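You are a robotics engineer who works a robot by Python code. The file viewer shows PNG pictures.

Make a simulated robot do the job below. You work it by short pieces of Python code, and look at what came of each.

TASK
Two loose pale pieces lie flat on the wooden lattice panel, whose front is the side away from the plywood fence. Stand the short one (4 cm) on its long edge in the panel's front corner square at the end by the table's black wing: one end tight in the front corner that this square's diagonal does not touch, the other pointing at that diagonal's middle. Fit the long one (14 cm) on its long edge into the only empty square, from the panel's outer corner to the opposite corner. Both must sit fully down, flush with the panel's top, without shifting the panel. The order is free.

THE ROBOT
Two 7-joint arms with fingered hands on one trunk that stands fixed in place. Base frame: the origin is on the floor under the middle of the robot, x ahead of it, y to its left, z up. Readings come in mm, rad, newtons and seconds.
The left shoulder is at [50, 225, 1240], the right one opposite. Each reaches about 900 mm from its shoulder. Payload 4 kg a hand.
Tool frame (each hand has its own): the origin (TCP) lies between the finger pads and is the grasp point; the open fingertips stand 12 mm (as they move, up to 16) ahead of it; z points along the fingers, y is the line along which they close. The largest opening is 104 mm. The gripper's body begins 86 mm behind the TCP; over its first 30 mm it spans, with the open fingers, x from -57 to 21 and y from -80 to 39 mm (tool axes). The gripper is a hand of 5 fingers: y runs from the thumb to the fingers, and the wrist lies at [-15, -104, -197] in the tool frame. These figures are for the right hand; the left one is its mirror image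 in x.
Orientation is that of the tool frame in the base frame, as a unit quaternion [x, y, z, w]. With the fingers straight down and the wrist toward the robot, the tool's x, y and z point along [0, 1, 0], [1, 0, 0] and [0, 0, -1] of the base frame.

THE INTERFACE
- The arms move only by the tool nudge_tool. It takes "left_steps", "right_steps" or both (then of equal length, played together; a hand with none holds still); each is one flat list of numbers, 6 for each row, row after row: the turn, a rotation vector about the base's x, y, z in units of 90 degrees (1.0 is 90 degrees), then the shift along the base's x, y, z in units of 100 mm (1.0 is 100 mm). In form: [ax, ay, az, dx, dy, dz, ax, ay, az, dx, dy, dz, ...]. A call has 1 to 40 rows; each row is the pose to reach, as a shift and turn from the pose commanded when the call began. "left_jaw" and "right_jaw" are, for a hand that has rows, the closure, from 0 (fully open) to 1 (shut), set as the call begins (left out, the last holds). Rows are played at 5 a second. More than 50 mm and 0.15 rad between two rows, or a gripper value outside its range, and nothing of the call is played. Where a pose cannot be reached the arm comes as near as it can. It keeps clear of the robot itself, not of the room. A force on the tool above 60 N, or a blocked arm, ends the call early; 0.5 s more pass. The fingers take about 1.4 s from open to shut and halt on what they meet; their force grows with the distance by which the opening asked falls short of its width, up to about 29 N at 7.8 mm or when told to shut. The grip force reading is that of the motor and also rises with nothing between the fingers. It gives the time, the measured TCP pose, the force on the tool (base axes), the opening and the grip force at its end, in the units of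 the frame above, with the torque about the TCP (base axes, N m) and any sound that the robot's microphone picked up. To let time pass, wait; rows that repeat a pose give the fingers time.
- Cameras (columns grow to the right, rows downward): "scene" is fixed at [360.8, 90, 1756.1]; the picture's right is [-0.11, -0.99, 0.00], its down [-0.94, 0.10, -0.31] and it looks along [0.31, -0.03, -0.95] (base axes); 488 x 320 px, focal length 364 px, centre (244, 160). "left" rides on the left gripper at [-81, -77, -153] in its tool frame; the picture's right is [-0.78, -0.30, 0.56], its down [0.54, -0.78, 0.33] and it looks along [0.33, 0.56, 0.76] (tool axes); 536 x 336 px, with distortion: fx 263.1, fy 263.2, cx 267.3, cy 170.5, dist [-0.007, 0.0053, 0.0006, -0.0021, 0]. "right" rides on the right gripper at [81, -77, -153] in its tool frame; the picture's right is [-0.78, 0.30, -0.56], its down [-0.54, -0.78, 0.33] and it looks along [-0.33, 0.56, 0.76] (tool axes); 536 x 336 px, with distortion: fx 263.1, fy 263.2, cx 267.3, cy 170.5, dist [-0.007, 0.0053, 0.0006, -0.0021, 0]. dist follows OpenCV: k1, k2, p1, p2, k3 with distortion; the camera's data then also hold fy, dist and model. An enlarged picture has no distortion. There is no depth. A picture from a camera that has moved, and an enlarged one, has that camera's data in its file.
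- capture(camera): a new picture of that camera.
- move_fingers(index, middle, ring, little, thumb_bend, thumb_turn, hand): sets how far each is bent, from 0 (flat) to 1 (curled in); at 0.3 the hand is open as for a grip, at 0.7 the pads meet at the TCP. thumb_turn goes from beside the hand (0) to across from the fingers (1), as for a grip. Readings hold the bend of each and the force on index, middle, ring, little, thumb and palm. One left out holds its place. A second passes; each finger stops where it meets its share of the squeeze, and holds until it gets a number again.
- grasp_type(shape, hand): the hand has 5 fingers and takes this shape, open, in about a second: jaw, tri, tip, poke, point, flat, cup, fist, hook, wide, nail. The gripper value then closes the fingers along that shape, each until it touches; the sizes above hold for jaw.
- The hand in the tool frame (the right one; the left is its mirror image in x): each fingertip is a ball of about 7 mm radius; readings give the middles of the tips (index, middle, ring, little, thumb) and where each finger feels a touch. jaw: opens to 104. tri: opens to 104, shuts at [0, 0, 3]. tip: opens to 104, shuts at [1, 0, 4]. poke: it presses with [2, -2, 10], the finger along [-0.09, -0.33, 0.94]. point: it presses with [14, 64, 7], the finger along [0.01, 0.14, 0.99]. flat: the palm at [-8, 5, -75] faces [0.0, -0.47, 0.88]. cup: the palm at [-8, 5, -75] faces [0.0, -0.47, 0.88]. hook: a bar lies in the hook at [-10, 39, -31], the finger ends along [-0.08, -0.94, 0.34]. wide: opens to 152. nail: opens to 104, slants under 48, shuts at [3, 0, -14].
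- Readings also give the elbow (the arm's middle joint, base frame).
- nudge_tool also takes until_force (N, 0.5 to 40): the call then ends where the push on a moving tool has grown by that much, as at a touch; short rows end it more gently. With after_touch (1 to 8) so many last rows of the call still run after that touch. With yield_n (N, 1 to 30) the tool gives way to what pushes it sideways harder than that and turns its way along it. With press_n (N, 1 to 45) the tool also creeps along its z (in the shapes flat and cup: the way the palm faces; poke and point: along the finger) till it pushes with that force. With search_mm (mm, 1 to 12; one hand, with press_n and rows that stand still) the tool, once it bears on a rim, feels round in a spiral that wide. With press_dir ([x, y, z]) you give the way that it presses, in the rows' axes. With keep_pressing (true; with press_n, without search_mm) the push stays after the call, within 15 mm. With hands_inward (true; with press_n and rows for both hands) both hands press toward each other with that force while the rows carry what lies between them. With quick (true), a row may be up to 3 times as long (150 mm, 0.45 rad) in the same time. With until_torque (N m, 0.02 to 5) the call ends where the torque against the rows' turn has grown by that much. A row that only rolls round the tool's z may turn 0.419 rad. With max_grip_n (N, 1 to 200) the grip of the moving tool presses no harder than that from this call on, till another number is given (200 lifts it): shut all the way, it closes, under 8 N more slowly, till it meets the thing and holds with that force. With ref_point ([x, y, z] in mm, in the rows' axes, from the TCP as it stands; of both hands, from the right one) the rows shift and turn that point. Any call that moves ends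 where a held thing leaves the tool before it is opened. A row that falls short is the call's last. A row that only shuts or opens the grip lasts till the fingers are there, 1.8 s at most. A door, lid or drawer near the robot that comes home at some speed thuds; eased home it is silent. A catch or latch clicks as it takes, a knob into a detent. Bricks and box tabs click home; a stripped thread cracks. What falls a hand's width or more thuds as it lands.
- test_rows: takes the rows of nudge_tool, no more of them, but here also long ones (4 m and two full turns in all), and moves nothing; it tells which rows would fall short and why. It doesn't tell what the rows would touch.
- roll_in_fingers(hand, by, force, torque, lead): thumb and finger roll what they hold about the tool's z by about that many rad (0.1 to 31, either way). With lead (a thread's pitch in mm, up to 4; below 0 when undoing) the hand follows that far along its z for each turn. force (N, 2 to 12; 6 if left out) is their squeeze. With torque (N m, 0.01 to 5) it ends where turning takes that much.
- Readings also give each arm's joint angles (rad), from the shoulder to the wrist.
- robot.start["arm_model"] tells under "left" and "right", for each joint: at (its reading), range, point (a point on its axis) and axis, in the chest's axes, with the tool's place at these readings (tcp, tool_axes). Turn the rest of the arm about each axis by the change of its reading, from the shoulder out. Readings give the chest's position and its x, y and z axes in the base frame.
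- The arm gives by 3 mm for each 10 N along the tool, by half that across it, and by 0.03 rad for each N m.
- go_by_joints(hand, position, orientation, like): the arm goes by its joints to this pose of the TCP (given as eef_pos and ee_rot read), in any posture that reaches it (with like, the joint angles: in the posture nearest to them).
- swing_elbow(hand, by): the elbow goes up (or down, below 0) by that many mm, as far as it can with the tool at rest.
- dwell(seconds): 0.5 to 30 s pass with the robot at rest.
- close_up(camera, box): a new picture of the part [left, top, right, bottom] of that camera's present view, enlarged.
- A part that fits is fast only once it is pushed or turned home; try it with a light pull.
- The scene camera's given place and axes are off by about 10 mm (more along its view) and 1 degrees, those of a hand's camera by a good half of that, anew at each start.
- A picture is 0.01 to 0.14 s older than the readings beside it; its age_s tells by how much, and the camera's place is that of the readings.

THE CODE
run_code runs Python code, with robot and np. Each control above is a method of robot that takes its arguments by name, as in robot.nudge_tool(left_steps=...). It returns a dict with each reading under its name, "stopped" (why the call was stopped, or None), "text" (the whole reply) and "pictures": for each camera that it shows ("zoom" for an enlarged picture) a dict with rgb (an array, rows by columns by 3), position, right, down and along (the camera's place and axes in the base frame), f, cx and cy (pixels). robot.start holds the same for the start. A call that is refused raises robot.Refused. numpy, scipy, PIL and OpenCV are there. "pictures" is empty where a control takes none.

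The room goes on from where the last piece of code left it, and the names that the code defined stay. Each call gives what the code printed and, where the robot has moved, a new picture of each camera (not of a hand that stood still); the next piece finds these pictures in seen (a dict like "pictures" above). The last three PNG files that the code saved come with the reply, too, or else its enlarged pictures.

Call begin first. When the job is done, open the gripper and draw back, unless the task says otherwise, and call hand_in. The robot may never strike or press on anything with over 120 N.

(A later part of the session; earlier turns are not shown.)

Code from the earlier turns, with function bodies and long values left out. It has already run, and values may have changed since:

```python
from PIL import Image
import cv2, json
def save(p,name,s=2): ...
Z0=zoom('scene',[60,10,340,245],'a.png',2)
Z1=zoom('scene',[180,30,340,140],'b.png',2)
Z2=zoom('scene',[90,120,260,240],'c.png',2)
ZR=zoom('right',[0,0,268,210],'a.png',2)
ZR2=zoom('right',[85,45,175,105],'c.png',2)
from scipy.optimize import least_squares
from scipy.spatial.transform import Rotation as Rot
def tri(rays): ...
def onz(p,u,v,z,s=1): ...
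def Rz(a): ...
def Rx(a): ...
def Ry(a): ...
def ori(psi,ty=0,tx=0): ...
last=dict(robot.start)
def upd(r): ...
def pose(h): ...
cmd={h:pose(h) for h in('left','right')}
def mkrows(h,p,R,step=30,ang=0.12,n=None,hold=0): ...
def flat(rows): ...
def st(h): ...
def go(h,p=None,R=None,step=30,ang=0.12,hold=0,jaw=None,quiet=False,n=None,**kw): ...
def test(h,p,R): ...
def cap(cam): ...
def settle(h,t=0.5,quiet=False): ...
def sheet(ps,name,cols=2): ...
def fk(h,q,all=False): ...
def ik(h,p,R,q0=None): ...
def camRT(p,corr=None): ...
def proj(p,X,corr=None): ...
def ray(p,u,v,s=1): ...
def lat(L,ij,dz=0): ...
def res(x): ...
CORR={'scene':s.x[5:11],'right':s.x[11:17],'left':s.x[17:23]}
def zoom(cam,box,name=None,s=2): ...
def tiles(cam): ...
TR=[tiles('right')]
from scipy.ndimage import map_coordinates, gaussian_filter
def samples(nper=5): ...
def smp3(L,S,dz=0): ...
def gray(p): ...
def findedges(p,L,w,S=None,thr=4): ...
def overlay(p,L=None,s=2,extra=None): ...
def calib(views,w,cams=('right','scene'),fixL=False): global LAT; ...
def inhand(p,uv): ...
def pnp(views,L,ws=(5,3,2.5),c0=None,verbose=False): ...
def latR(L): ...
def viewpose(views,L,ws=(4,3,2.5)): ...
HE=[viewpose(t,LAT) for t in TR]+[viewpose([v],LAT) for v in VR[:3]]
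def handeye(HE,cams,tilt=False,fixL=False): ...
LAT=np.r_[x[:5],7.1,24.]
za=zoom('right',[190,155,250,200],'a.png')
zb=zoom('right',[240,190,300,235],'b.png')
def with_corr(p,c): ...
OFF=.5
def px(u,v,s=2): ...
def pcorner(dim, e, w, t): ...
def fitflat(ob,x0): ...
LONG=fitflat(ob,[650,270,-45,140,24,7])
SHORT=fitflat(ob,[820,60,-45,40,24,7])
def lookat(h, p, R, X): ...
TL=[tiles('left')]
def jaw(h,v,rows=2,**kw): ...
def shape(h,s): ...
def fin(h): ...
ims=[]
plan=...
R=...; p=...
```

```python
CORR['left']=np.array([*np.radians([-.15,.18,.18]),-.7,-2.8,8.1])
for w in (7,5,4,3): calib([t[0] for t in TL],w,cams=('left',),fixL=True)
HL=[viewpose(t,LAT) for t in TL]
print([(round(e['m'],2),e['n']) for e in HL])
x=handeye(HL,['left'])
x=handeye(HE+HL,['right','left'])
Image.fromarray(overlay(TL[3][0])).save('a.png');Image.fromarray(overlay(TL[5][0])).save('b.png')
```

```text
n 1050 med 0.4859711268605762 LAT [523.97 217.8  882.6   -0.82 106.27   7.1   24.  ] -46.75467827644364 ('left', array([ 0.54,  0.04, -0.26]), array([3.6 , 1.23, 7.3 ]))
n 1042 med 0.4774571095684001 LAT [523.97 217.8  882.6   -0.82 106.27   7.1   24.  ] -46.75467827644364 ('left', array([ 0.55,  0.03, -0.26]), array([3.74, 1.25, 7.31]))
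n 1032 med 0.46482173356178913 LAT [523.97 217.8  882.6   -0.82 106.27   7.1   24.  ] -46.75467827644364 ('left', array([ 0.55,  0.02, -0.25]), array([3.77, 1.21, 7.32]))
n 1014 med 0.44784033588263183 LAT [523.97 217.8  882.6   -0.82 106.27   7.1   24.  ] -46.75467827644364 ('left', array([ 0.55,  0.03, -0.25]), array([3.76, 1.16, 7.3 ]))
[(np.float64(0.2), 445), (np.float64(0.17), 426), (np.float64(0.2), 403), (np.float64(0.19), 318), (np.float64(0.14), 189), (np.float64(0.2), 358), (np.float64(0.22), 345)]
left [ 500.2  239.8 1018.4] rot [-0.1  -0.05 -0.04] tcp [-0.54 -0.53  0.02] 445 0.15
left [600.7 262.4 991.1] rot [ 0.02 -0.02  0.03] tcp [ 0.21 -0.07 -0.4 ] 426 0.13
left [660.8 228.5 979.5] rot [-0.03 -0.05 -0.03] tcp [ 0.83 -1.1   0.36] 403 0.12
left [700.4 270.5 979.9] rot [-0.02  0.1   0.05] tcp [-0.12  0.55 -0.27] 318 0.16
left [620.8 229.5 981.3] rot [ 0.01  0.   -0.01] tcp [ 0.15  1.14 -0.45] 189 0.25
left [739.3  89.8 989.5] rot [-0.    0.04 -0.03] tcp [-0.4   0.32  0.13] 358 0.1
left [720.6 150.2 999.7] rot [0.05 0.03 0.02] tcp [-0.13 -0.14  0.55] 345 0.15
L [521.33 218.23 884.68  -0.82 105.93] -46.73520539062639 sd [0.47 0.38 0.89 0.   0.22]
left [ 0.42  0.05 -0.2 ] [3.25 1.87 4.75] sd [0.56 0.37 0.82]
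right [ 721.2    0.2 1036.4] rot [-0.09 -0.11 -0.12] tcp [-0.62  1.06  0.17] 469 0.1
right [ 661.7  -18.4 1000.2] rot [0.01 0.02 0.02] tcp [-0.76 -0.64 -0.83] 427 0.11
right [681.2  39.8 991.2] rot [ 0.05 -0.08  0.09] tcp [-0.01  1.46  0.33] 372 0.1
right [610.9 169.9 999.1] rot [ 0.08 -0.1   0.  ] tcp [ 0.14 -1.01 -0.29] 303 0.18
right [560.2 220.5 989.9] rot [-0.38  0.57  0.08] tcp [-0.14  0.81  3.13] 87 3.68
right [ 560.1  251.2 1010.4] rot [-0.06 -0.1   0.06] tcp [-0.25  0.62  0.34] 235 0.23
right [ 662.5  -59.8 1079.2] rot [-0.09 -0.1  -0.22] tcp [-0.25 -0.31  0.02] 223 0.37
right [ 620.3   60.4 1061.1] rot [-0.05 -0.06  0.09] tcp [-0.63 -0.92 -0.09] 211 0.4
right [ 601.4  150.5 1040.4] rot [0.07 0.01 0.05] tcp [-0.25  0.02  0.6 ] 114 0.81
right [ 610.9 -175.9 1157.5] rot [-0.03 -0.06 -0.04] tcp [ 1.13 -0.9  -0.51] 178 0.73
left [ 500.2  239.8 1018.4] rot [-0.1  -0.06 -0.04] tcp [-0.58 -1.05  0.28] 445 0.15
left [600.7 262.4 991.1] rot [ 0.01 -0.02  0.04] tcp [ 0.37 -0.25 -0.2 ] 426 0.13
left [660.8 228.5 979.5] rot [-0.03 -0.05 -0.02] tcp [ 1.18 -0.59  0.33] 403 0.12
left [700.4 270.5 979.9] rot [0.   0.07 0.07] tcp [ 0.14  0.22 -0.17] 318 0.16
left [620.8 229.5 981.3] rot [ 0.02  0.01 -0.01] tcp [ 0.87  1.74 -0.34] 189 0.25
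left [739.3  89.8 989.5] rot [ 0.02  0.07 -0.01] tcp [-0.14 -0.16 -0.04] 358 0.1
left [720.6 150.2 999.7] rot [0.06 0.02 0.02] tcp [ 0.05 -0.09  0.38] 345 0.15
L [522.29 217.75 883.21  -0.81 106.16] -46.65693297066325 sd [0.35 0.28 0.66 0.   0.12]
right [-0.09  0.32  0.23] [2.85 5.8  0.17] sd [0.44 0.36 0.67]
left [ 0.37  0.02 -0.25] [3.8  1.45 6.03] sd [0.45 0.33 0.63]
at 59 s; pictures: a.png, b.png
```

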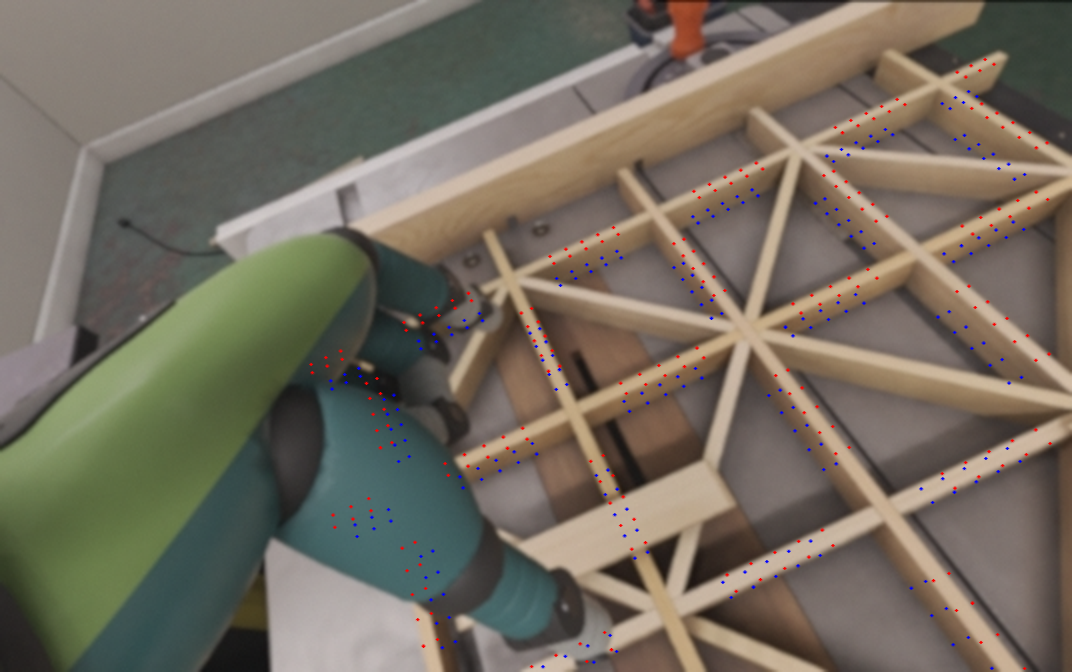

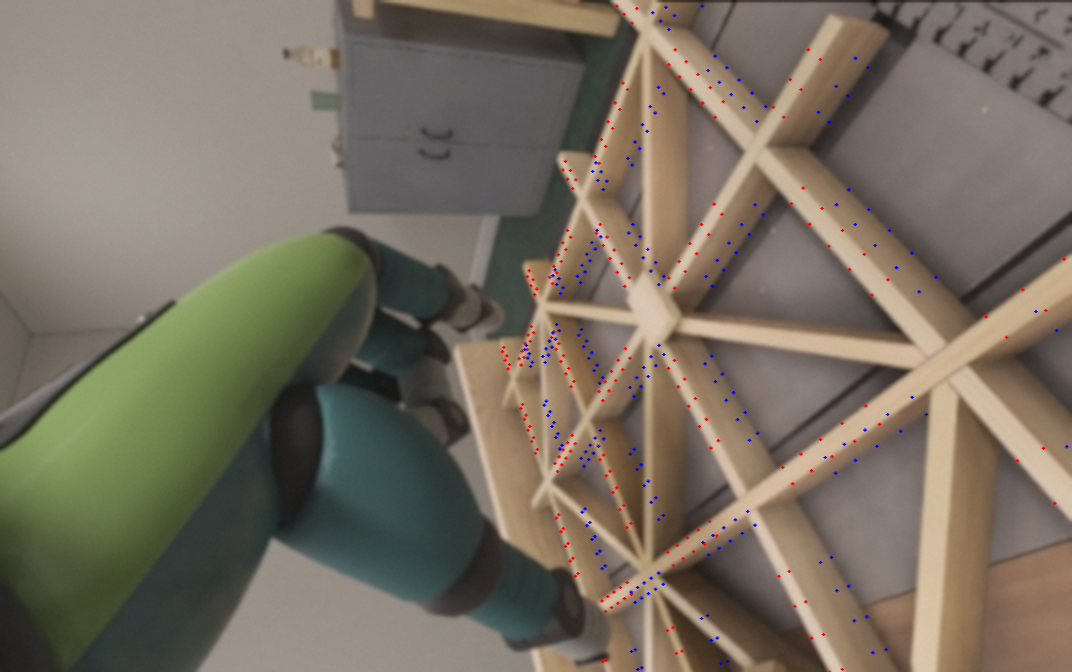

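```python
LAT=np.r_[x[:5],7.1,24.]; CORR['right']=x[5:11].copy(); CORR['left']=x[11:17].copy()
c,m,n,_=pnp([Z0,Z1,Z2],LAT); CORR['scene']=c
c5,_,_,_=pnp(TR[5],LAT)
A,B=with_corr(za,c5),with_corr(zb,c5)
ob=[(A,(-1,1,1),(433,188)),(A,(-1,-1,1),(368,411)),(A,(-1,1,0),(378,183)),(A,(-1,-1,0),(311,407)),(A,(-1,-1,-1),(320,441)),(B,(1,1,1),(707,318)),(B,(1,-1,1),(694,534)),(B,(1,-1,0),(692,553)),(B,(1,-1,-1),(643,549))]
LONG=fitflat(ob,LONG)
p=robot.start['pictures']['right']; c0,_,_,_=pnp([p,ZR],LAT); A=with_corr(ZR2,c0)
ob=[(A,(-1,1,1),(433,243)),(A,(-1,-1,1),(437,372)),(A,(-1,1,0),(415,250)),(A,(-1,-1,0),(417,381)),(A,(-1,-1,-1),(431,397)),(A,(1,1,1),(667,295)),(A,(1,-1,1),(672,420)),(A,(1,1,0),(684,311)),(A,(1,-1,0),(690,437)),(A,(1,-1,-1),(662,443))]
SHORT=fitflat(ob,SHORT)
def toij(X,L=None):
    L=LAT if L is None else L
    return (latR(L).T@(np.array(X,float)-L[:3]))/[L[4],L[4],1]
cL=np.array([LONG[0],LONG[1],LAT[2]+3.4]); uL=Rz(LONG[2]).apply([1,0,0]); print(toij(cL))
G=cL-uL*22; print(toij(G))
RA=ori(LONG[2]+90,-20); PA=G-RA.apply([0,0.4,3.5])
print(PA,test('left',PA+[0,0,35],RA).split('\n')[0],test('left',PA,RA).split('\n')[0])
go('left',PA+[0,0,70],RA,jaw=0.657); go('left',PA+[0,0,35],RA); settle('left'); fin('left')
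p,R=[600,40,1010],ori(70,-10,-35)
print(lookat('right',p,R,G),test('right',p,R).split('\n')[0])
go('right',p,R)
```

```text
[687.77 255.23 -47.01 139.62  23.76   6.72] [ 0.28 -0.73  0.06  1.32  0.23 -0.96 -0.24  0.4  -0.3  -0.01  1.01  2.05 -0.18 -1.19 -0.93 -0.21  0.11 -0.7 ]
[809.06  51.8  -47.44  38.38  23.86   5.74] [ 1.5  -0.14  0.57  0.69 -1.37 -0.19 -1.48 -0.38  0.93 -0.63 -0.12  0.34  0.12  0.84 -0.75  0.03 -0.92 -0.39  1.49 -0.16]
[0.81 1.38 3.4 ]
[0.61 1.38 3.4 ]
[671.66 271.93 889.89] every row is in reach every row is in reach
left t 61.3 pos [671.4 271.8 959.9] err [-0.26 -0.13  0.01] rerr [-0.11 -0.29  0.11] F [-1.0, -0.8, -0.2] open 35.3 ff [0.1, 0.0, 0.0, 0.0, 0.1, 0.1] stop None
left t 62.2 pos [672.5 269.2 923.7] err [ 0.84 -2.73 -1.19] rerr [-0.11 -0.05 -0.03] F [-0.8, 0.0, 0.9] open 35.3 ff [0.0, 0.0, 0.0, 0.0, 0.1, 0.0] stop None
left t 62.7 pos [672.5 269.6 923.9] err [ 0.84 -2.33 -0.99] rerr [-0.11 -0.05 -0.03] F [-0.6, 0.7, -0.8] open 35.3 ff [0.0, 0.0, 0.1, 0.0, 0.0, 0.1] stop None
tip open 35.3 bend [0.56, 0.93, 0.95, 0.96, 0.57, 1.0] tips [[-0.3, 24.8, 3.5], [9.3, -3.9, -47.2], [24.7, -6.8, -55.8], [36.4, -7.8, -61.7], [-0.3, -25.9, 2.6]] f [0.0, 0.0, 0.1, 0.0, 0.0, 0.1] 0.1
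(array([194.48, 166.21]), np.float64(428.36734629586635)) every row is in reach
right t 64.3 pos [ 599.1   39.4 1009.1] err [-0.9 -0.6 -0.9] rerr [0.28 0.05 0.08] F [-0.1, -0.2, -0.4] open 103.8 ff [0.1, 0.0, 0.0, 0.1, 0.0, 0.1] stop None
at 64 s; pictures: scene, right, left
```

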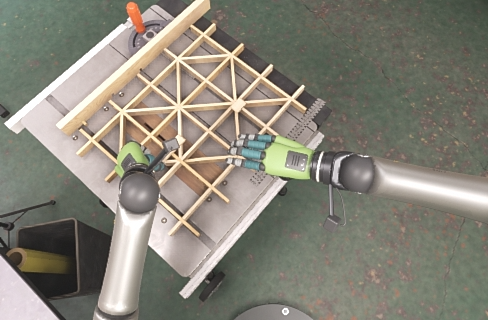

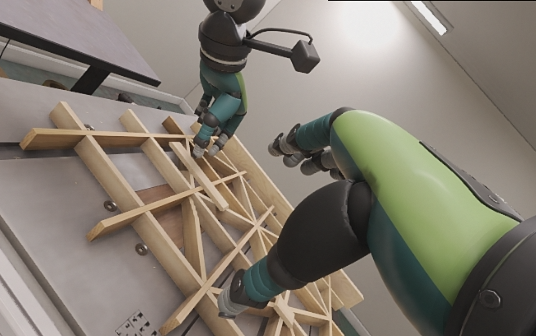

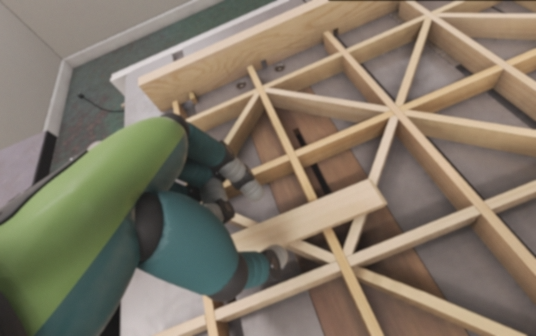

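```python
def fine(h,p,R,tol=0.4,rtol=0.25,it=5,gain=1.0,verbose=True):
    p=np.array(p,float)
    for k in range(it):
        pm,Rm=pose(h); e=p-pm; w=(R*Rm.inv()).as_rotvec()
        if verbose: print('  fine',k,e,np.degrees(w))
        if np.linalg.norm(e)<tol and np.degrees(np.linalg.norm(w))<rtol: break
        if np.degrees(np.linalg.norm(w))<rtol*.8: w=w*0
        r=go(h,cmd[h][0]+gain*e,Rot.from_rotvec(gain*w)*cmd[h][1],hold=2,quiet=True)
        if r['stopped']: print(r['stopped']); break
    if verbose: st(h)
def tips(h):
    p,R=pose(h); return p+R.apply(np.array(last[h+'_fingertips']))
def piece_edges(c,R,dim):
    E=[]
    ring=[(-1,0),(-1,1),(1,1),(1,0),(1,-1),(-1,-1)]
    for k in range(6):
        a,b=ring[k],ring[(k+1)%6]
        for w in(-1,1): E.append((pcorner(dim,a[0],w,a[1]),pcorner(dim,b[0],w,b[1])))
        E.append((pcorner(dim,a[0],-1,a[1]),pcorner(dim,a[0],1,a[1])))
    return [(c+R.apply(a),c+R.apply(b)) for a,b in E]
def show(p,name=None,s=2,balls=(),pieces=(),latt=True,L=None):
    im=overlay(p,L=L,s=s) if latt else np.array(Image.fromarray(p['rgb']).resize((p['rgb'].shape[1]*s,p['rgb'].shape[0]*s),Image.LANCZOS))
    M,o=camRT(p)
    for h in balls:
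        T=tips(h)
        for X,r in((T[0],7),(T[4],9)):
            d=(X-o)/np.linalg.norm(X-o); a=np.cross(d,[.3,.2,1]);a/=np.linalg.norm(a);b=np.cross(d,a); t=np.linspace(0,2*np.pi,25)[:,None]
            uv=proj(p,X+r*(np.cos(t)*a+np.sin(t)*b))*s-.5
            cv2.polylines(im,[np.int32(np.clip(uv,-9000,9000)*8)],False,(255,255,0),1,cv2.LINE_AA,3)
    for pc in pieces:
        for a,b in piece_edges(*pc):
            uv=proj(p,np.linspace(a,b,5))*s-.5
            cv2.polylines(im,[np.int32(np.clip(uv,-9000,9000)*8)],False,(0,200,255),1,cv2.LINE_AA,3)
    if name: Image.fromarray(im).save(name)
    return im
def zat(cam,X,w=90):
    p=cap(cam); u,v=proj(p,X)[0]; H,W=p['rgb'].shape[:2]; hh=w*H/W
    u=np.clip(u,w/2,W-w/2); v=np.clip(v,hh/2,H-hh/2)
    return zoom(cam,np.round([u-w/2,v-hh/2,u+w/2,v+hh/2]))
fine('left',PA+[0,0,20],RA)
DL=np.array([139.7,23.8,6.8]); PL=(cL,Rz(LONG[2]),DL)
show(zat('left',G+[0,0,10],200),'a.png',balls=['left'],pieces=[PL]); show(zat('right',G+[0,0,10],90),'b.png',balls=['left'],pieces=[PL])
```

```text
fine 0 [ -0.84   2.63 -14.31] [0.11 0.05 0.03]
  fine 1 [ 0.26 -0.37 -0.51] [0.11 0.05 0.03]
  fine 2 [ 0.36 -0.17 -0.51] [0.11 0.05 0.03]
  fine 3 [ 0.36 -0.17 -0.51] [0.11 0.05 0.03]
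  fine 4 [-0.64 -0.07  0.89] [0.11 0.05 0.03]
left t 67.8 pos [671.6 272.4 911.2] err [ 0.44 -1.37  1.23] rerr [-0.11 -0.05 -0.03] F [0.2, -0.3, -0.6] open 35.3 ff [0.1, 0.0, 0.1, 0.1, 0.1, 0.1] stop None
at 68 s; pictures: scene, left, a.png, b.png
```

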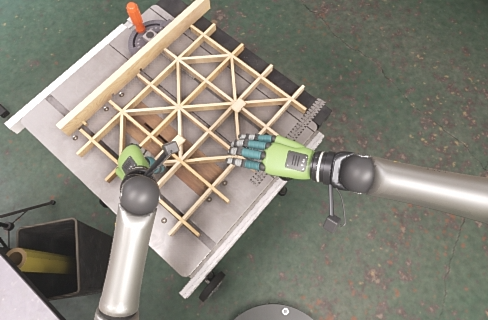

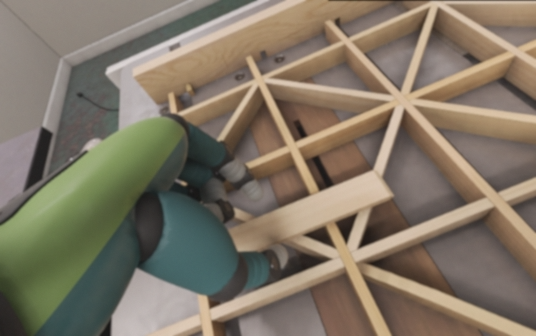

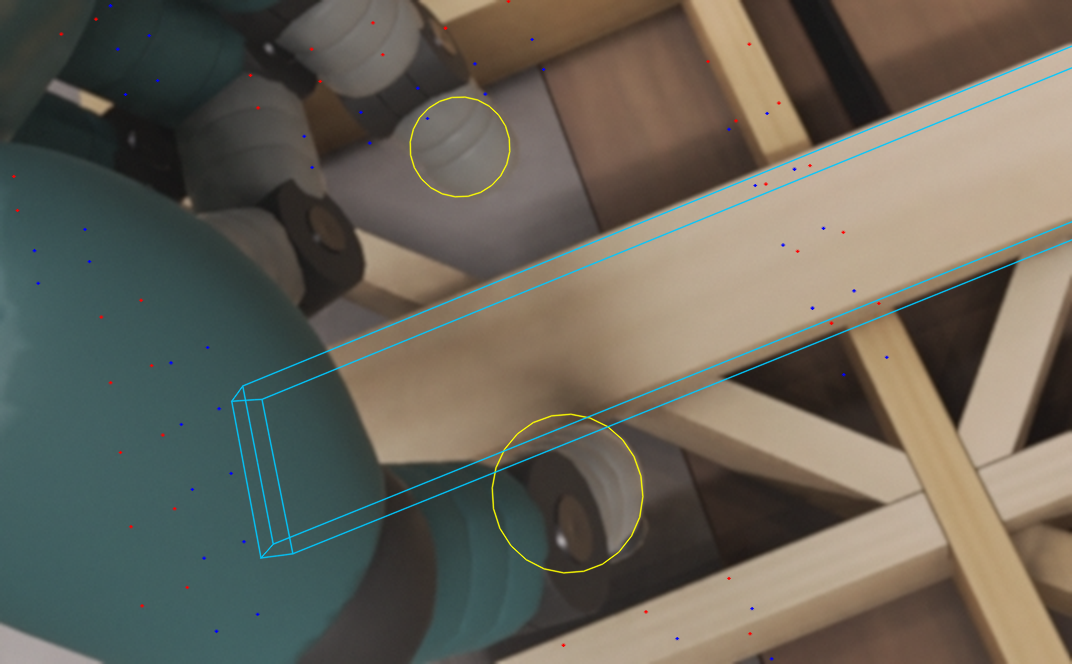

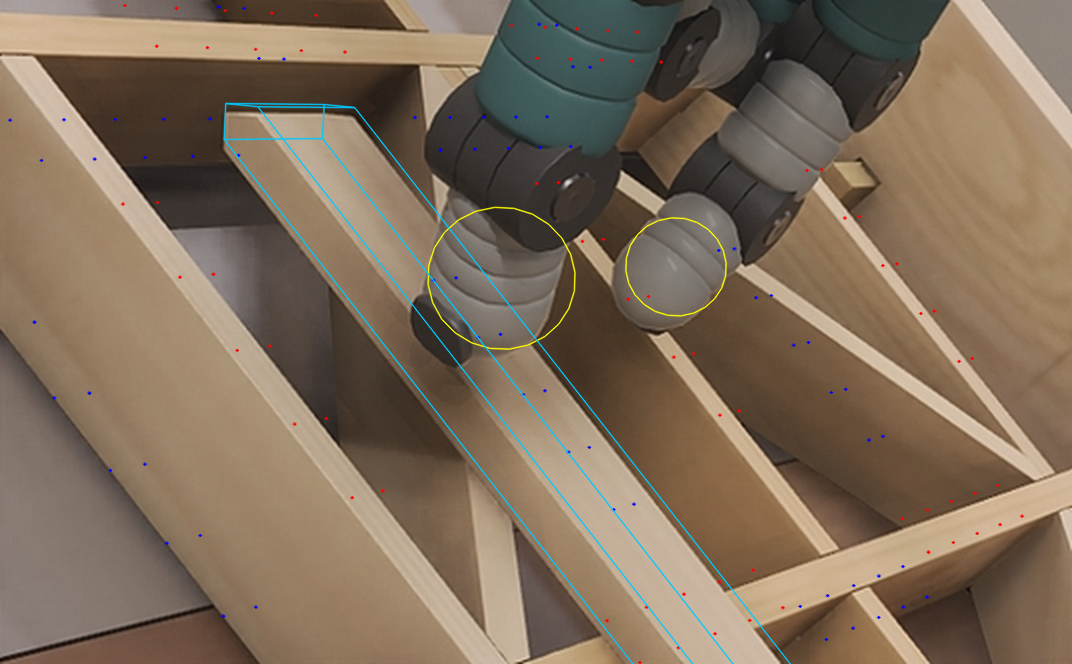

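```python
PA=G-RA.apply([-0.3,-0.3,3.3])
pm,_=pose('left')
go('left',cmd['left'][0]+(PA+[0,0,0.5]-pm),step=4,hold=2,until_force=4)
print(PA, pose('left')[0]-PA); fin('left')
T=tips('left'); print(T[0],T[4],Rz(-LONG[2]).apply(T[[0,4]]-cL))
show(zat('left',G,160),'a.png',balls=['left'],pieces=[PL]); show(zat('right',G,80),'b.png',balls=['left'],pieces=[PL])
```

```text
left t 69.6 pos [672.5 271.5 888.3] err [ 0.91 -2.43 -0.57] rerr [-0.11 -0.05 -0.03] F [0.5, -1.1, -0.1] open 35.3 ff [0.1, 0.0, 0.0, 0.0, 0.0, 0.0] stop None
[672.03 272.56 889.6 ] [ 0.47 -1.06 -1.3 ]
tip open 35.3 bend [0.56, 0.93, 0.95, 0.96, 0.57, 1.0] tips [[-0.3, 24.8, 3.5], [9.3, -3.9, -47.2], [24.7, -6.8, -55.8], [36.4, -7.8, -61.7], [-0.3, -25.9, 2.6]] f [0.1, 0.0, 0.0, 0.0, 0.0, 0.0] 0.1
[691.66 287.31 885.1 ] [654.34 252.99 885.98] [[-20.81  24.72  -1.51]
 [-21.15 -25.98  -0.63]]
at 70 s; pictures: scene, left, a.png, b.png
```

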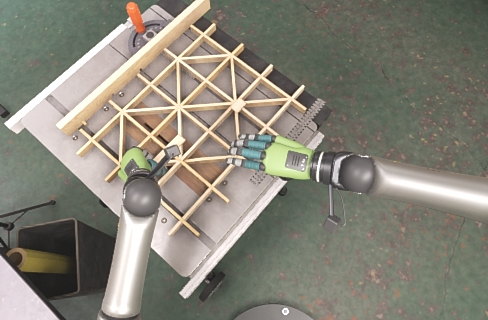

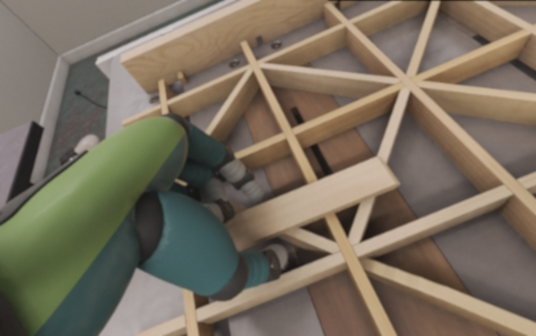

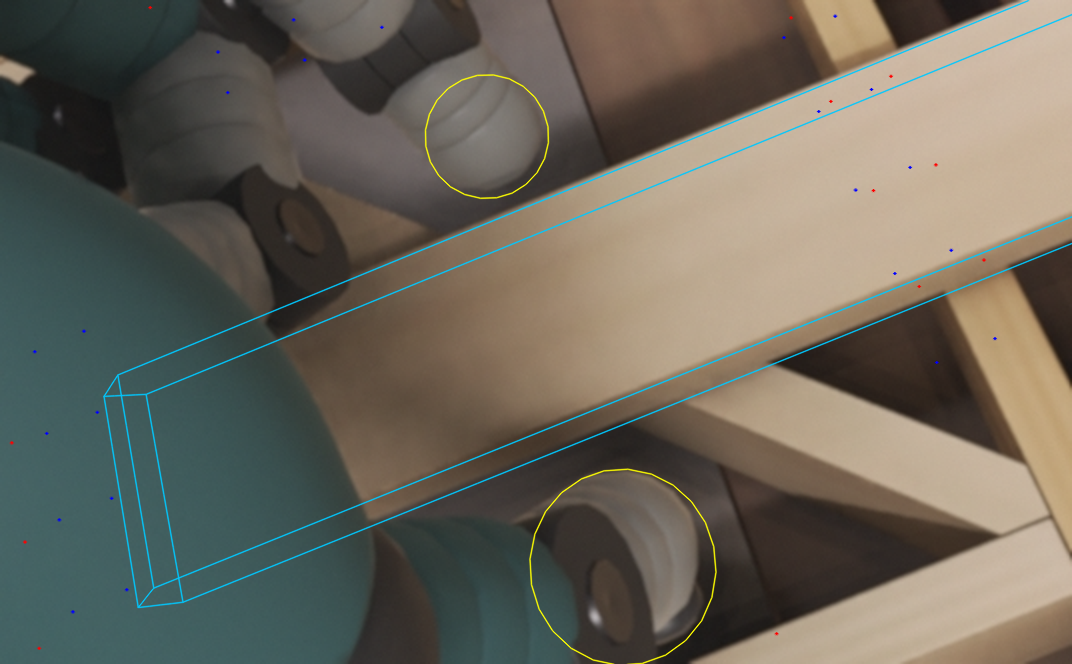

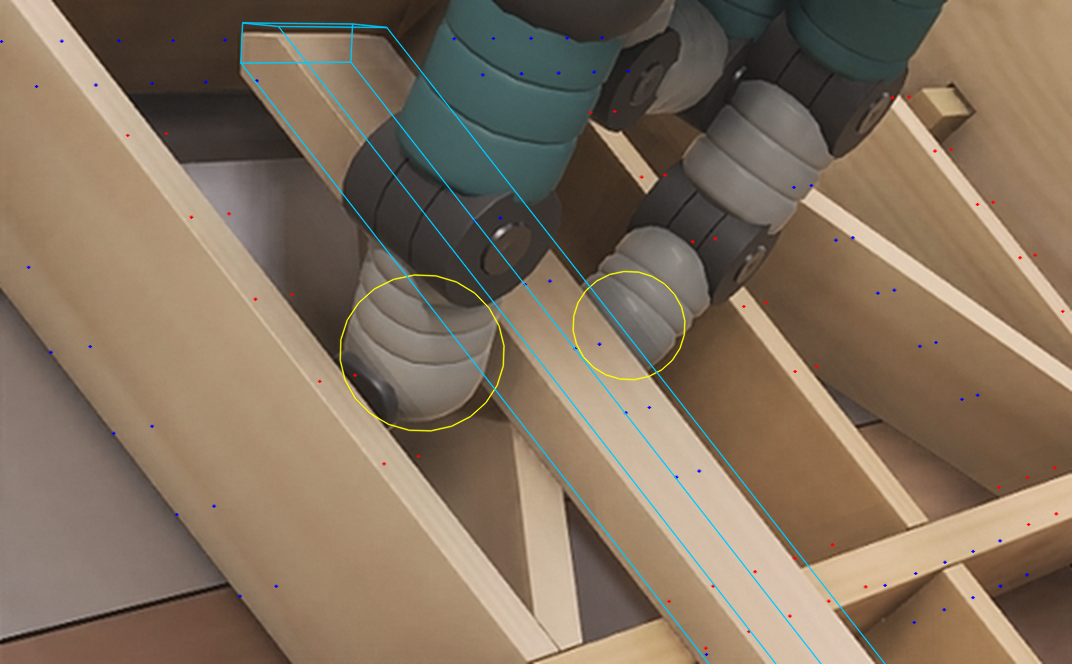

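```python
go('left',cmd['left'][0]+[0,0,0.8],hold=2)
r=jaw('left',1.0,rows=6,max_grip_n=10); st('left'); fin('left'); print([l for l in r['text'].split('\n') if 'touch' in l or 'sound' in l])
show(zat('right',G,80),'a.png',balls=['left'],pieces=[PL])
pA0=pose('left')
go('left',cmd['left'][0]+[0,0,20],step=4,hold=2); fin('left')
def carried(P,h,p0):
    p1,R1=pose(h); dR=R1*p0[1].inv(); return (p1+dR.apply(P[0]-p0[0]),dR*P[1],P[2])
show(zat('left',G+[20,-20,20],240),'b.png',pieces=[carried(PL,'left',pA0)]); show(zat('right',cL+[0,0,20],140),'c.png',pieces=[carried(PL,'left',pA0)])
```

```text
left t 70.3 pos [672.5 271.4 888.4] err [ 0.91 -2.53 -1.27] rerr [-0.11 -0.05 -0.03] F [0.1, 0.4, 0.2] open 35.3 ff [0.1, 0.0, 0.0, 0.1, 0.1, 0.1] stop None
left t 72.5 pos [672.6 271.5 888.7] err [ 1.01 -2.43 -0.97] rerr [-0.11 -0.05 -0.03] F [0.6, 0.4, -0.1] open 19.7 ff [9.1, 0.1, 0.0, 0.1, 9.1, 0.0] stop None
tip open 19.7 bend [0.63, 1.0, 1.0, 1.0, 0.62, 1.0] tips [[0.3, 15.5, 3.9], [8.1, -2.4, -58.1], [25.0, -5.4, -63.2], [36.8, -6.0, -69.8], [-1.3, -17.3, 2.5]] f [9.1, 0.1, 0.0, 0.1, 9.1, 0.0] 10.3
['left_touch: [[0.4, 11.3, 3.8], -, -, -, [-0.6, -12.1, 3.9]]']
left t 74.0 pos [671.2 273.8 910.5] err [-0.39 -0.13  0.83] rerr [-0.11 -0.05 -0.03] F [-0.4, -0.8, 0.4] open 19.7 ff [9.1, 0.0, 0.1, 0.1, 9.0, 0.1] stop None
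tip open 19.7 bend [0.63, 1.0, 1.0, 1.0, 0.62, 1.0] tips [[0.3, 15.5, 3.9], [8.1, -2.4, -58.1], [24.8, -3.9, -65.0], [36.8, -6.0, -69.8], [-1.4, -18.2, 2.6]] f [9.1, 0.0, 0.1, 0.1, 9.0, 0.1] 10.2
at 74 s; pictures: scene, left, a.png, b.png, c.png
```

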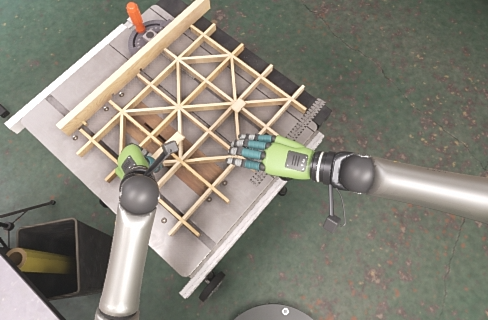

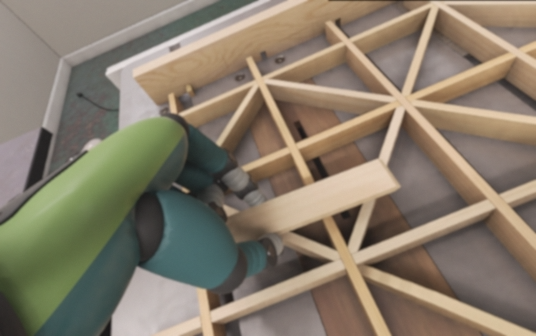

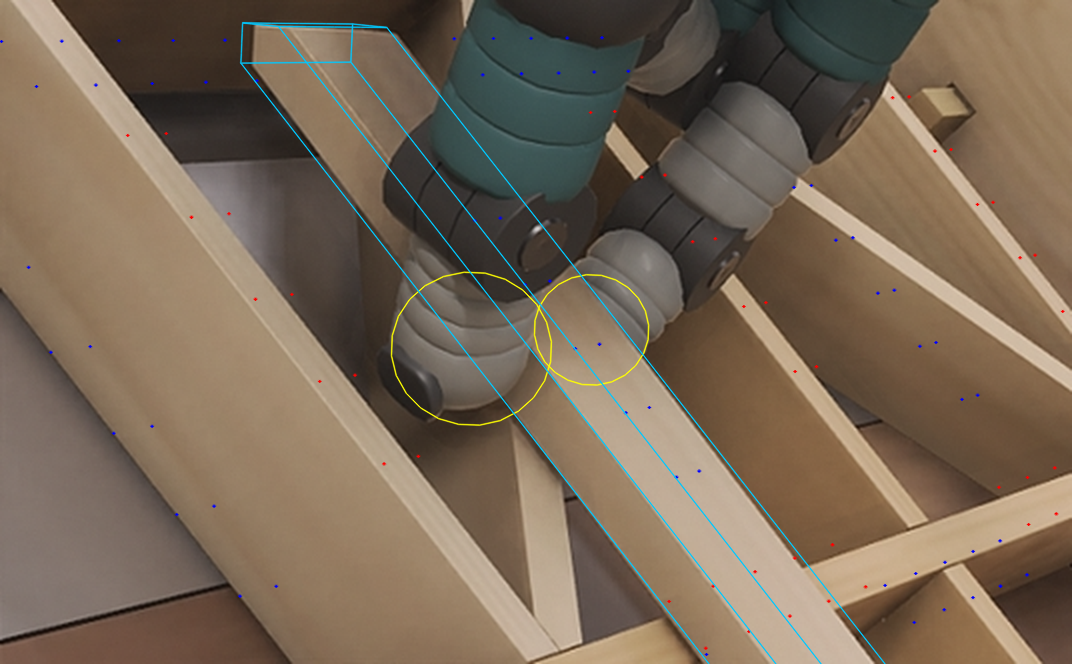

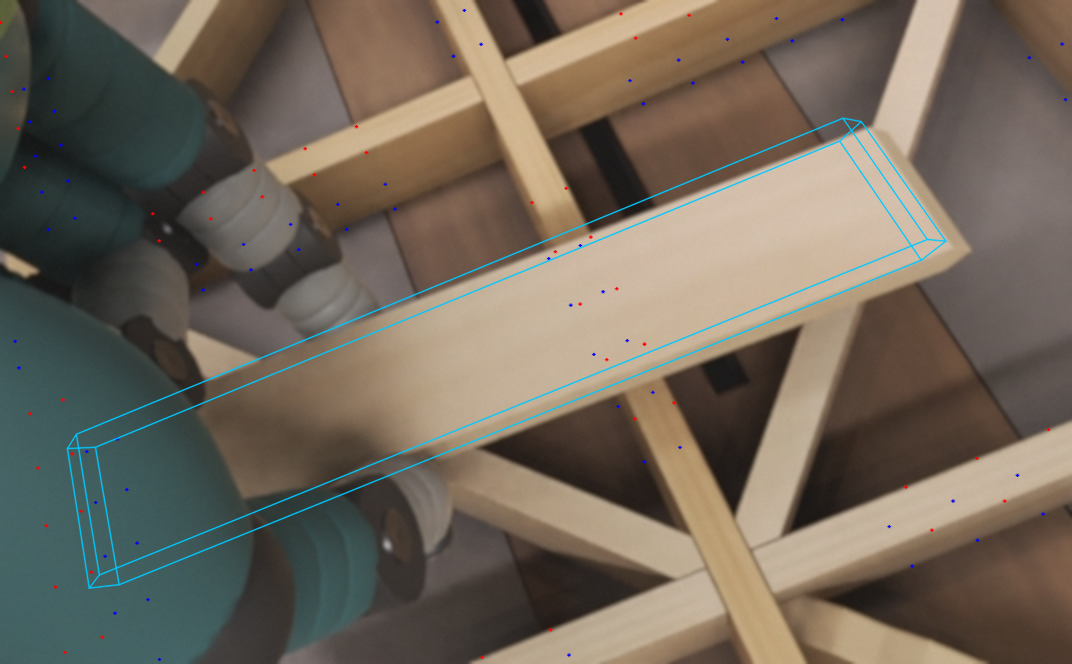

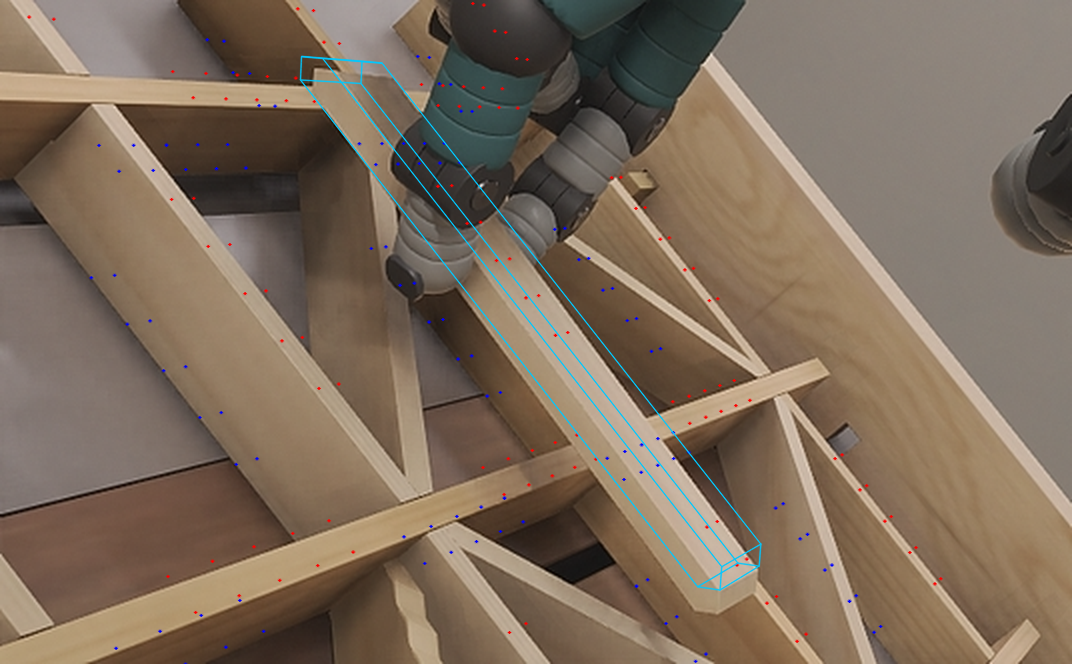

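```python
def touch(h):
    return [l for l in last['text'].split('\n') if l.startswith(h+'_touch') or 'sound' in l or 'heard' in l]
a1=zoom('left',[200,130,420,270]); b1=zoom('right',[150,120,250,220])
settle('left',2.0); fin('left'); print(touch('left'))
a2=zoom('left',[200,130,420,270]); b2=zoom('right',[150,120,250,220])
d=lambda a,b: np.uint8(np.clip(128+2*(a['rgb'].astype(int)-b['rgb']),0,255))
sheet([a2,d(a1,a2),b2,d(b1,b2)],'a.png')
save(a2,'b.png'); save(b2,'c.png')
```

```text
left t 76.0 pos [671.2 273.8 910.2] err [-0.39 -0.13  0.53] rerr [-0.11 -0.05 -0.03] F [0.6, 0.3, 0.9] open 19.7 ff [9.1, 0.0, 0.0, 0.1, 9.1, 0.0] stop None
tip open 19.7 bend [0.63, 1.0, 1.0, 1.0, 0.62, 1.0] tips [[0.3, 15.5, 3.9], [8.1, -2.4, -58.1], [24.8, -3.9, -65.0], [36.8, -6.0, -69.8], [-1.4, -18.2, 2.6]] f [9.1, 0.0, 0.0, 0.1, 9.1, 0.0] 9.9
['left_touch: [[-0.3, 10.5, 3.2], -, -, -, [-0.9, -11.3, 3.2]]']
at 76 s; pictures: scene, a.png, b.png, c.png
```

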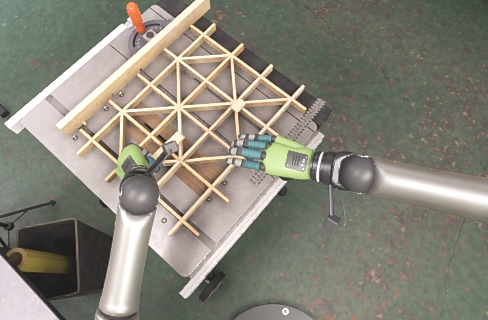

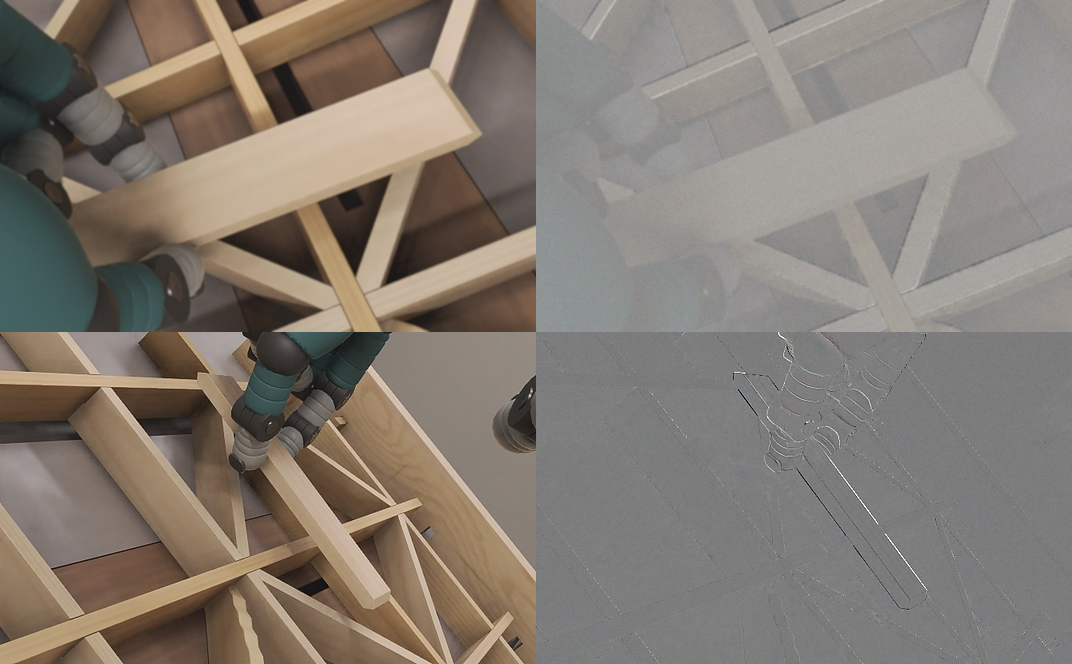

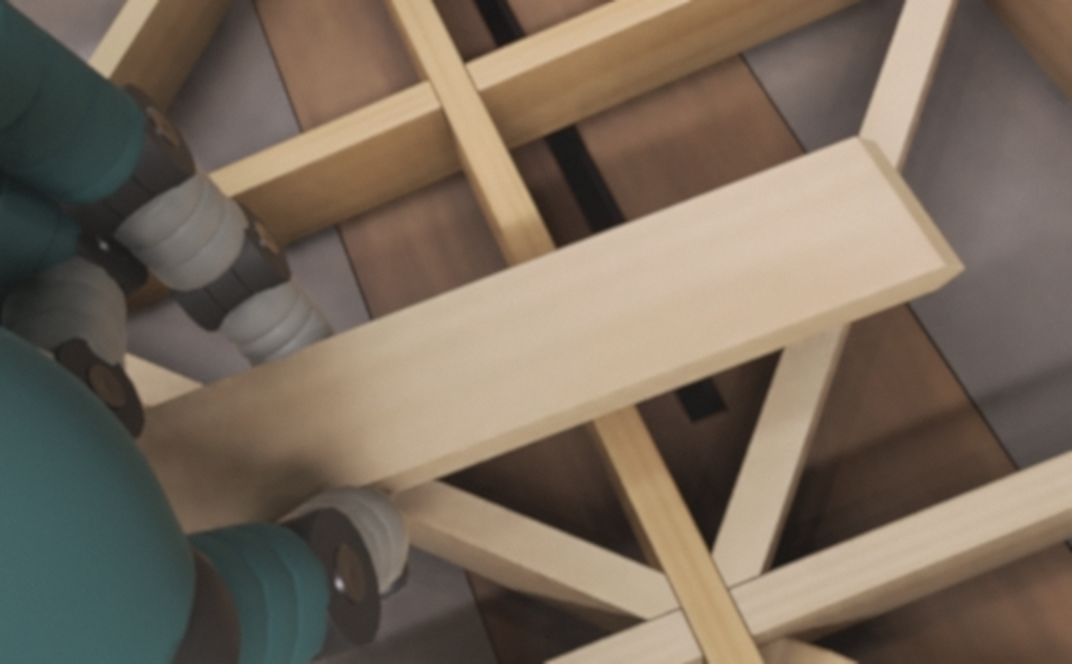

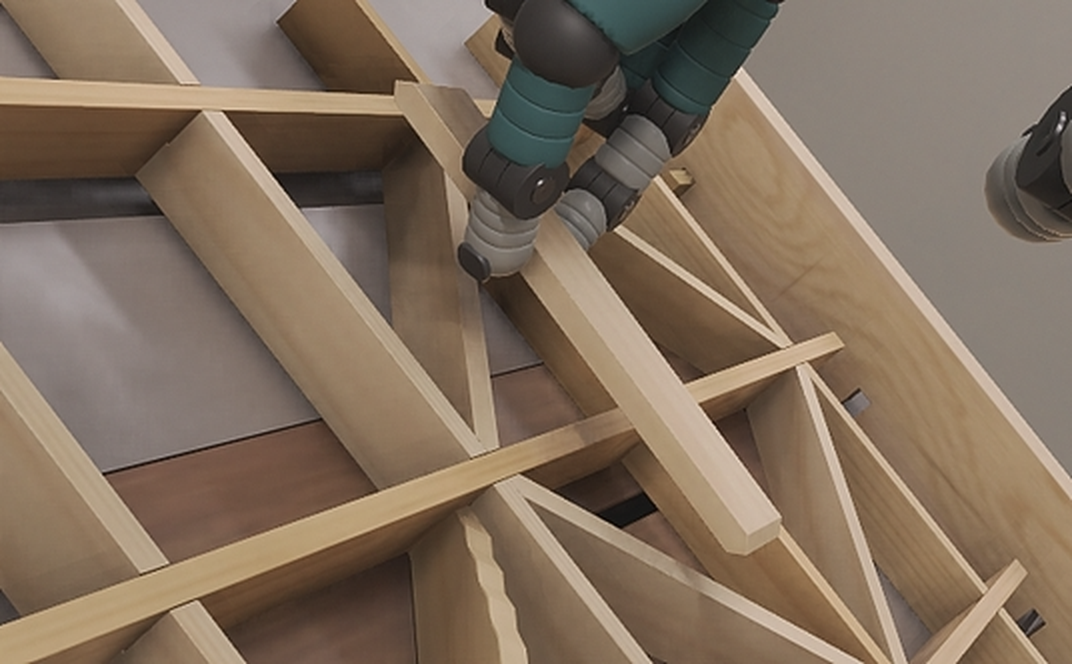

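```python
def fitpiece(P,views,ws=(6,4,3),balls=(),prior=(0.2,8),fitdim=False,thr=2.5,verbose=True,extra_mask=None,hidden=None):
    c,R,dim=P; dim=np.array(dim,float)
    def edges(dim):
        ring=[(-1,0),(-1,1),(1,1),(1,0),(1,-1),(-1,-1)]
        nrm=[(-.707,0,.707),(0,0,1),(.707,0,.707),(.707,0,-.707),(0,0,-1),(-.707,0,-.707)]
        E=[]
        for k in range(6):
            a,b=ring[k],ring[(k+1)%6]
            for w in(-1,1): E.append(((a[0],w,a[1]),(b[0],w,b[1]),nrm[k],(0,w,0)))
            E.append(((a[0],-1,a[1]),(a[0],1,a[1]),nrm[k],nrm[k-1]))
        return E
    E=edges(dim); c0,R0_=c.copy(),R
    caps=[]
    for h in balls:
        ph,Rh=pose(h); T=np.array(last[h+'_fingertips'])
        for t,dr,r in((T[0],np.array([0,.72,-.69]),11),(T[4],np.array([0,-.1,-1]),12)):
            for l in np.arange(0,45,5): caps.append((ph+Rh.apply(t+dr*l),r+l*.12))
        for l in np.arange(40,110,10): caps.append((ph+Rh.apply([0,-25,-l]),27))
    for w in ws:
        D=[]
        for vi,p in enumerate(views):
            M,o=camRT(p); g=[gaussian_filter(p['rgb'][...,k].astype(float),.7) for k in range(3)] if '_c' not in p else p['_c']; p['_c']=g; H,W=g[0].shape
            for a,b,n1,n2 in E:
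                A_,B_=c+R.apply(pcorner(dim,*a)),c+R.apply(pcorner(dim,*b)); mid=(A_+B_)/2; v=(o-mid)/np.linalg.norm(o-mid)
                f1,f2=R.apply(n1)@v,R.apply(n2)@v
                if max(f1,f2)<0.08: continue
                ln=np.linalg.norm(B_-A_); ns=int(np.clip(ln/2.0,2,30))
                for f in (np.arange(ns)+1)/(ns+1):
                    X=A_+f*(B_-A_); d=(X-o); dist=np.linalg.norm(d); d/=dist
                    if any(np.linalg.norm(np.cross(q-o,d))<r and (q-o)@d<dist+r for q,r in caps): continue
                    if hidden is not None and hidden(o,X): continue
                    uv,uv2=proj(p,np.array([X,X+(B_-A_)/ln*.5])); tg=uv2-uv
                    if np.linalg.norm(tg)<.15: continue
                    tg/=np.linalg.norm(tg); n=np.array([-tg[1],tg[0]])
                    if not(w+3<uv[0]<W-w-3 and w+3<uv[1]<H-w-3): continue
                    ts=np.arange(-w,w+.01,.25); Pp=uv-OFF+ts[:,None,None]*n+np.arange(-2,3)[None,:,None]*tg
                    dd=np.sqrt(sum(gaussian_filter(np.gradient(map_coordinates(gk,[Pp[...,1],Pp[...,0]],order=1,mode='nearest').mean(1),.25),1.5)**2 for gk in g)/3)
                    pk=[m for m in range(1,len(dd)-1) if dd[m]>=dd[m-1] and dd[m]>dd[m+1] and dd[m]>thr]
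                    if not pk: continue
                    m=max(pk,key=lambda m: min(dd[m],12)*np.exp(-(ts[m]/w)**2))
                    dl=0.5*(dd[m-1]-dd[m+1])/(dd[m-1]-2*dd[m]+dd[m+1]-1e-9)
                    D.append((vi,a,b,f,uv+n*(ts[m]+dl*.25),n))
        VI=np.array([d[0] for d in D]); UV=np.array([d[4] for d in D]); N=np.array([d[5] for d in D]); F=np.array([d[3] for d in D])[:,None]
        Aa=np.array([d[1] for d in D],float);Bb=np.array([d[2] for d in D],float)
        pc=lambda dm,K: np.c_[K[:,0]*(dm[0]/2-abs(K[:,2])*dm[2]/2),K[:,1]*dm[1]/2,K[:,2]*dm[2]/2]
        def res(x):
            dm=x[6:9] if fitdim else dim
            X=c0+x[3:6]+(Rot.from_rotvec(x[:3])*R0_).apply(pc(dm,Aa)*(1-F)+pc(dm,Bb)*F); r=np.zeros(len(D))
            for vi,p in enumerate(views):
                m=VI==vi
                if m.any(): r[m]=((proj(p,X[m])-UV[m])*N[m]).sum(1)
            return np.r_[r,x[:3]/prior[0],x[3:6]/prior[1],(x[6:9]-P[2])/1.]
        s=least_squares(res,np.r_[(R*R0_.inv()).as_rotvec(),c-c0,dim],loss='cauchy',f_scale=max(.6,w/5),x_scale='jac')
        c=c0+s.x[3:6];R=Rot.from_rotvec(s.x[:3])*R0_
        if fitdim: dim=s.x[6:9]
    if verbose: print('fit n',len(D),'med',round(np.median(abs(s.fun)),2),'d',R0_.inv().apply(c-c0),'rot',np.degrees((R0_.inv()*R).as_rotvec()),'dim',dim)
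    return (c,R,dim)
P1=carried(PL,'left',pA0); P1=(P1[0]+[0,0,-2],P1[1]*Rx(-4)*Ry(1.5),DL)
P1=fitpiece(P1,[a2,b2],ws=(8,6,4,3),balls=['left'])
show(a2,'a.png',pieces=[P1],latt=False);show(b2,'b.png',pieces=[P1],latt=False)
def inhandP(P,h):
    p,R=pose(h); return (R.inv().apply(P[0]-p),R.inv()*P[1],P[2])
def worldP(Q,h,pr=None):
    p,R=pose(h) if pr is None else pr; return (p+R.apply(Q[0]),R*Q[1],Q[2])
QA=inhandP(P1,'left'); print(QA[0],QA[1].as_matrix())
go('right',[480,-160,1120],ori(10,-10,0))
go('left',[620,250,1020],ori(20,-20),step=15,ang=.08)
Rp0=Rot.from_matrix(np.array([[0,-1,0],[0,0,1],[-1,0,0]]).T)
for beta in(0,-15,15):
  for C in([480,50,1080],[520,50,1100]):
    Rp=Ry(beta)*Rp0; RAh=Rp*QA[1].inv(); PAh=np.array(C)-RAh.apply(QA[0])
    q,e=ik('left',PAh,RAh); RB=Ry(beta)*ori(0,-20); qb,eb=ik('right',np.array(C)+Rp.apply([25,8,0]),RB)
    print(beta,C,q,round(e,1),fk('left',q,True)[2][[3,5]].ravel(),'|',qb,round(eb,1),test('left',PAh,RAh).split('\n')[0])
```

```text
fit n 144 med 0.17 d [ 1.76 -0.7   0.65] rot [ 3.34  0.01 -0.69] dim [139.7  23.8   6.8]
[-21.37  -0.63  11.49] [[-0.93 -0.01 -0.37]
 [-0.01  1.    0.01]
 [ 0.37  0.01 -0.93]]
right t 78.7 pos [ 480.3 -161.2 1120.6] err [ 0.3 -1.2  0.6] rerr [-0.11  0.05  0.01] F [0.3, -0.2, 0.3] open 103.8 ff [0.0, 0.0, 0.1, 0.0, 0.1, 0.0] stop None
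left t 81.0 pos [ 620.9  251.5 1020.9] err [0.9 1.5 0.9] rerr [ 0.17 -0.08  0.03] F [0.1, 0.3, -0.1] open 19.7 ff [9.1, 0.0, 0.1, 0.0, 9.0, 0.0] stop None
0 [480, 50, 1080] [-0.21  0.13 -0.3   2.11 -0.    0.36  0.09] 0.0 [ -2.83 265.3  895.21 300.48 159.24 972.85] | [ 1.81  0.13 -1.69  1.83  1.16 -1.8   1.53] 0.0 every row is in reach
0 [520, 50, 1100] [-0.07  0.12 -0.29  2.05  0.01  0.29  0.11] 0.0 [ 43.22 261.75 890.85 340.48 159.24 992.85] | [ 1.75  0.13 -1.59  1.7   1.07 -1.83  1.36] 0.0 every row is in reach
-15 [480, 50, 1080] [-0.12  0.15 -0.32  1.91 -0.    0.73  0.03] 0.0 [ 26.04 272.62 892.93 334.33 159.25 930.04] | [ 1.75  0.1  -1.71  1.96  0.88 -1.94  1.68] 0.0 every row is in reach
-15 [520, 50, 1100] [ 0.    0.16 -0.33  1.86  0.05  0.67  0.03] 0.0 [ 69.73 274.27 892.89 374.33 159.25 950.04] | [ 1.75  0.13 -1.67  1.86  0.85 -1.88  1.54] 0.0 every row is in reach
15 [480, 50, 1080] [-0.23  0.1  -0.29  2.28 -0.12 -0.04  0.26] 0.0 [ -10.44  255.81  895.48  278.86  159.23 1022.97] | [ 1.78  0.13 -1.64  1.65  1.36 -1.77  1.32] 0.0 every row is in reach
15 [520, 50, 1100] [-0.06  0.17 -0.33  2.22 -0.57 -0.15  0.81] 0.0 [  49.79  279.27  893.08  318.85  159.2  1042.97] | [ 1.78  0.11 -1.6   1.5   1.32 -1.78  1.18] 0.0 every row is in reach
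at 81 s; pictures: scene, right, left, a.png, b.png
```

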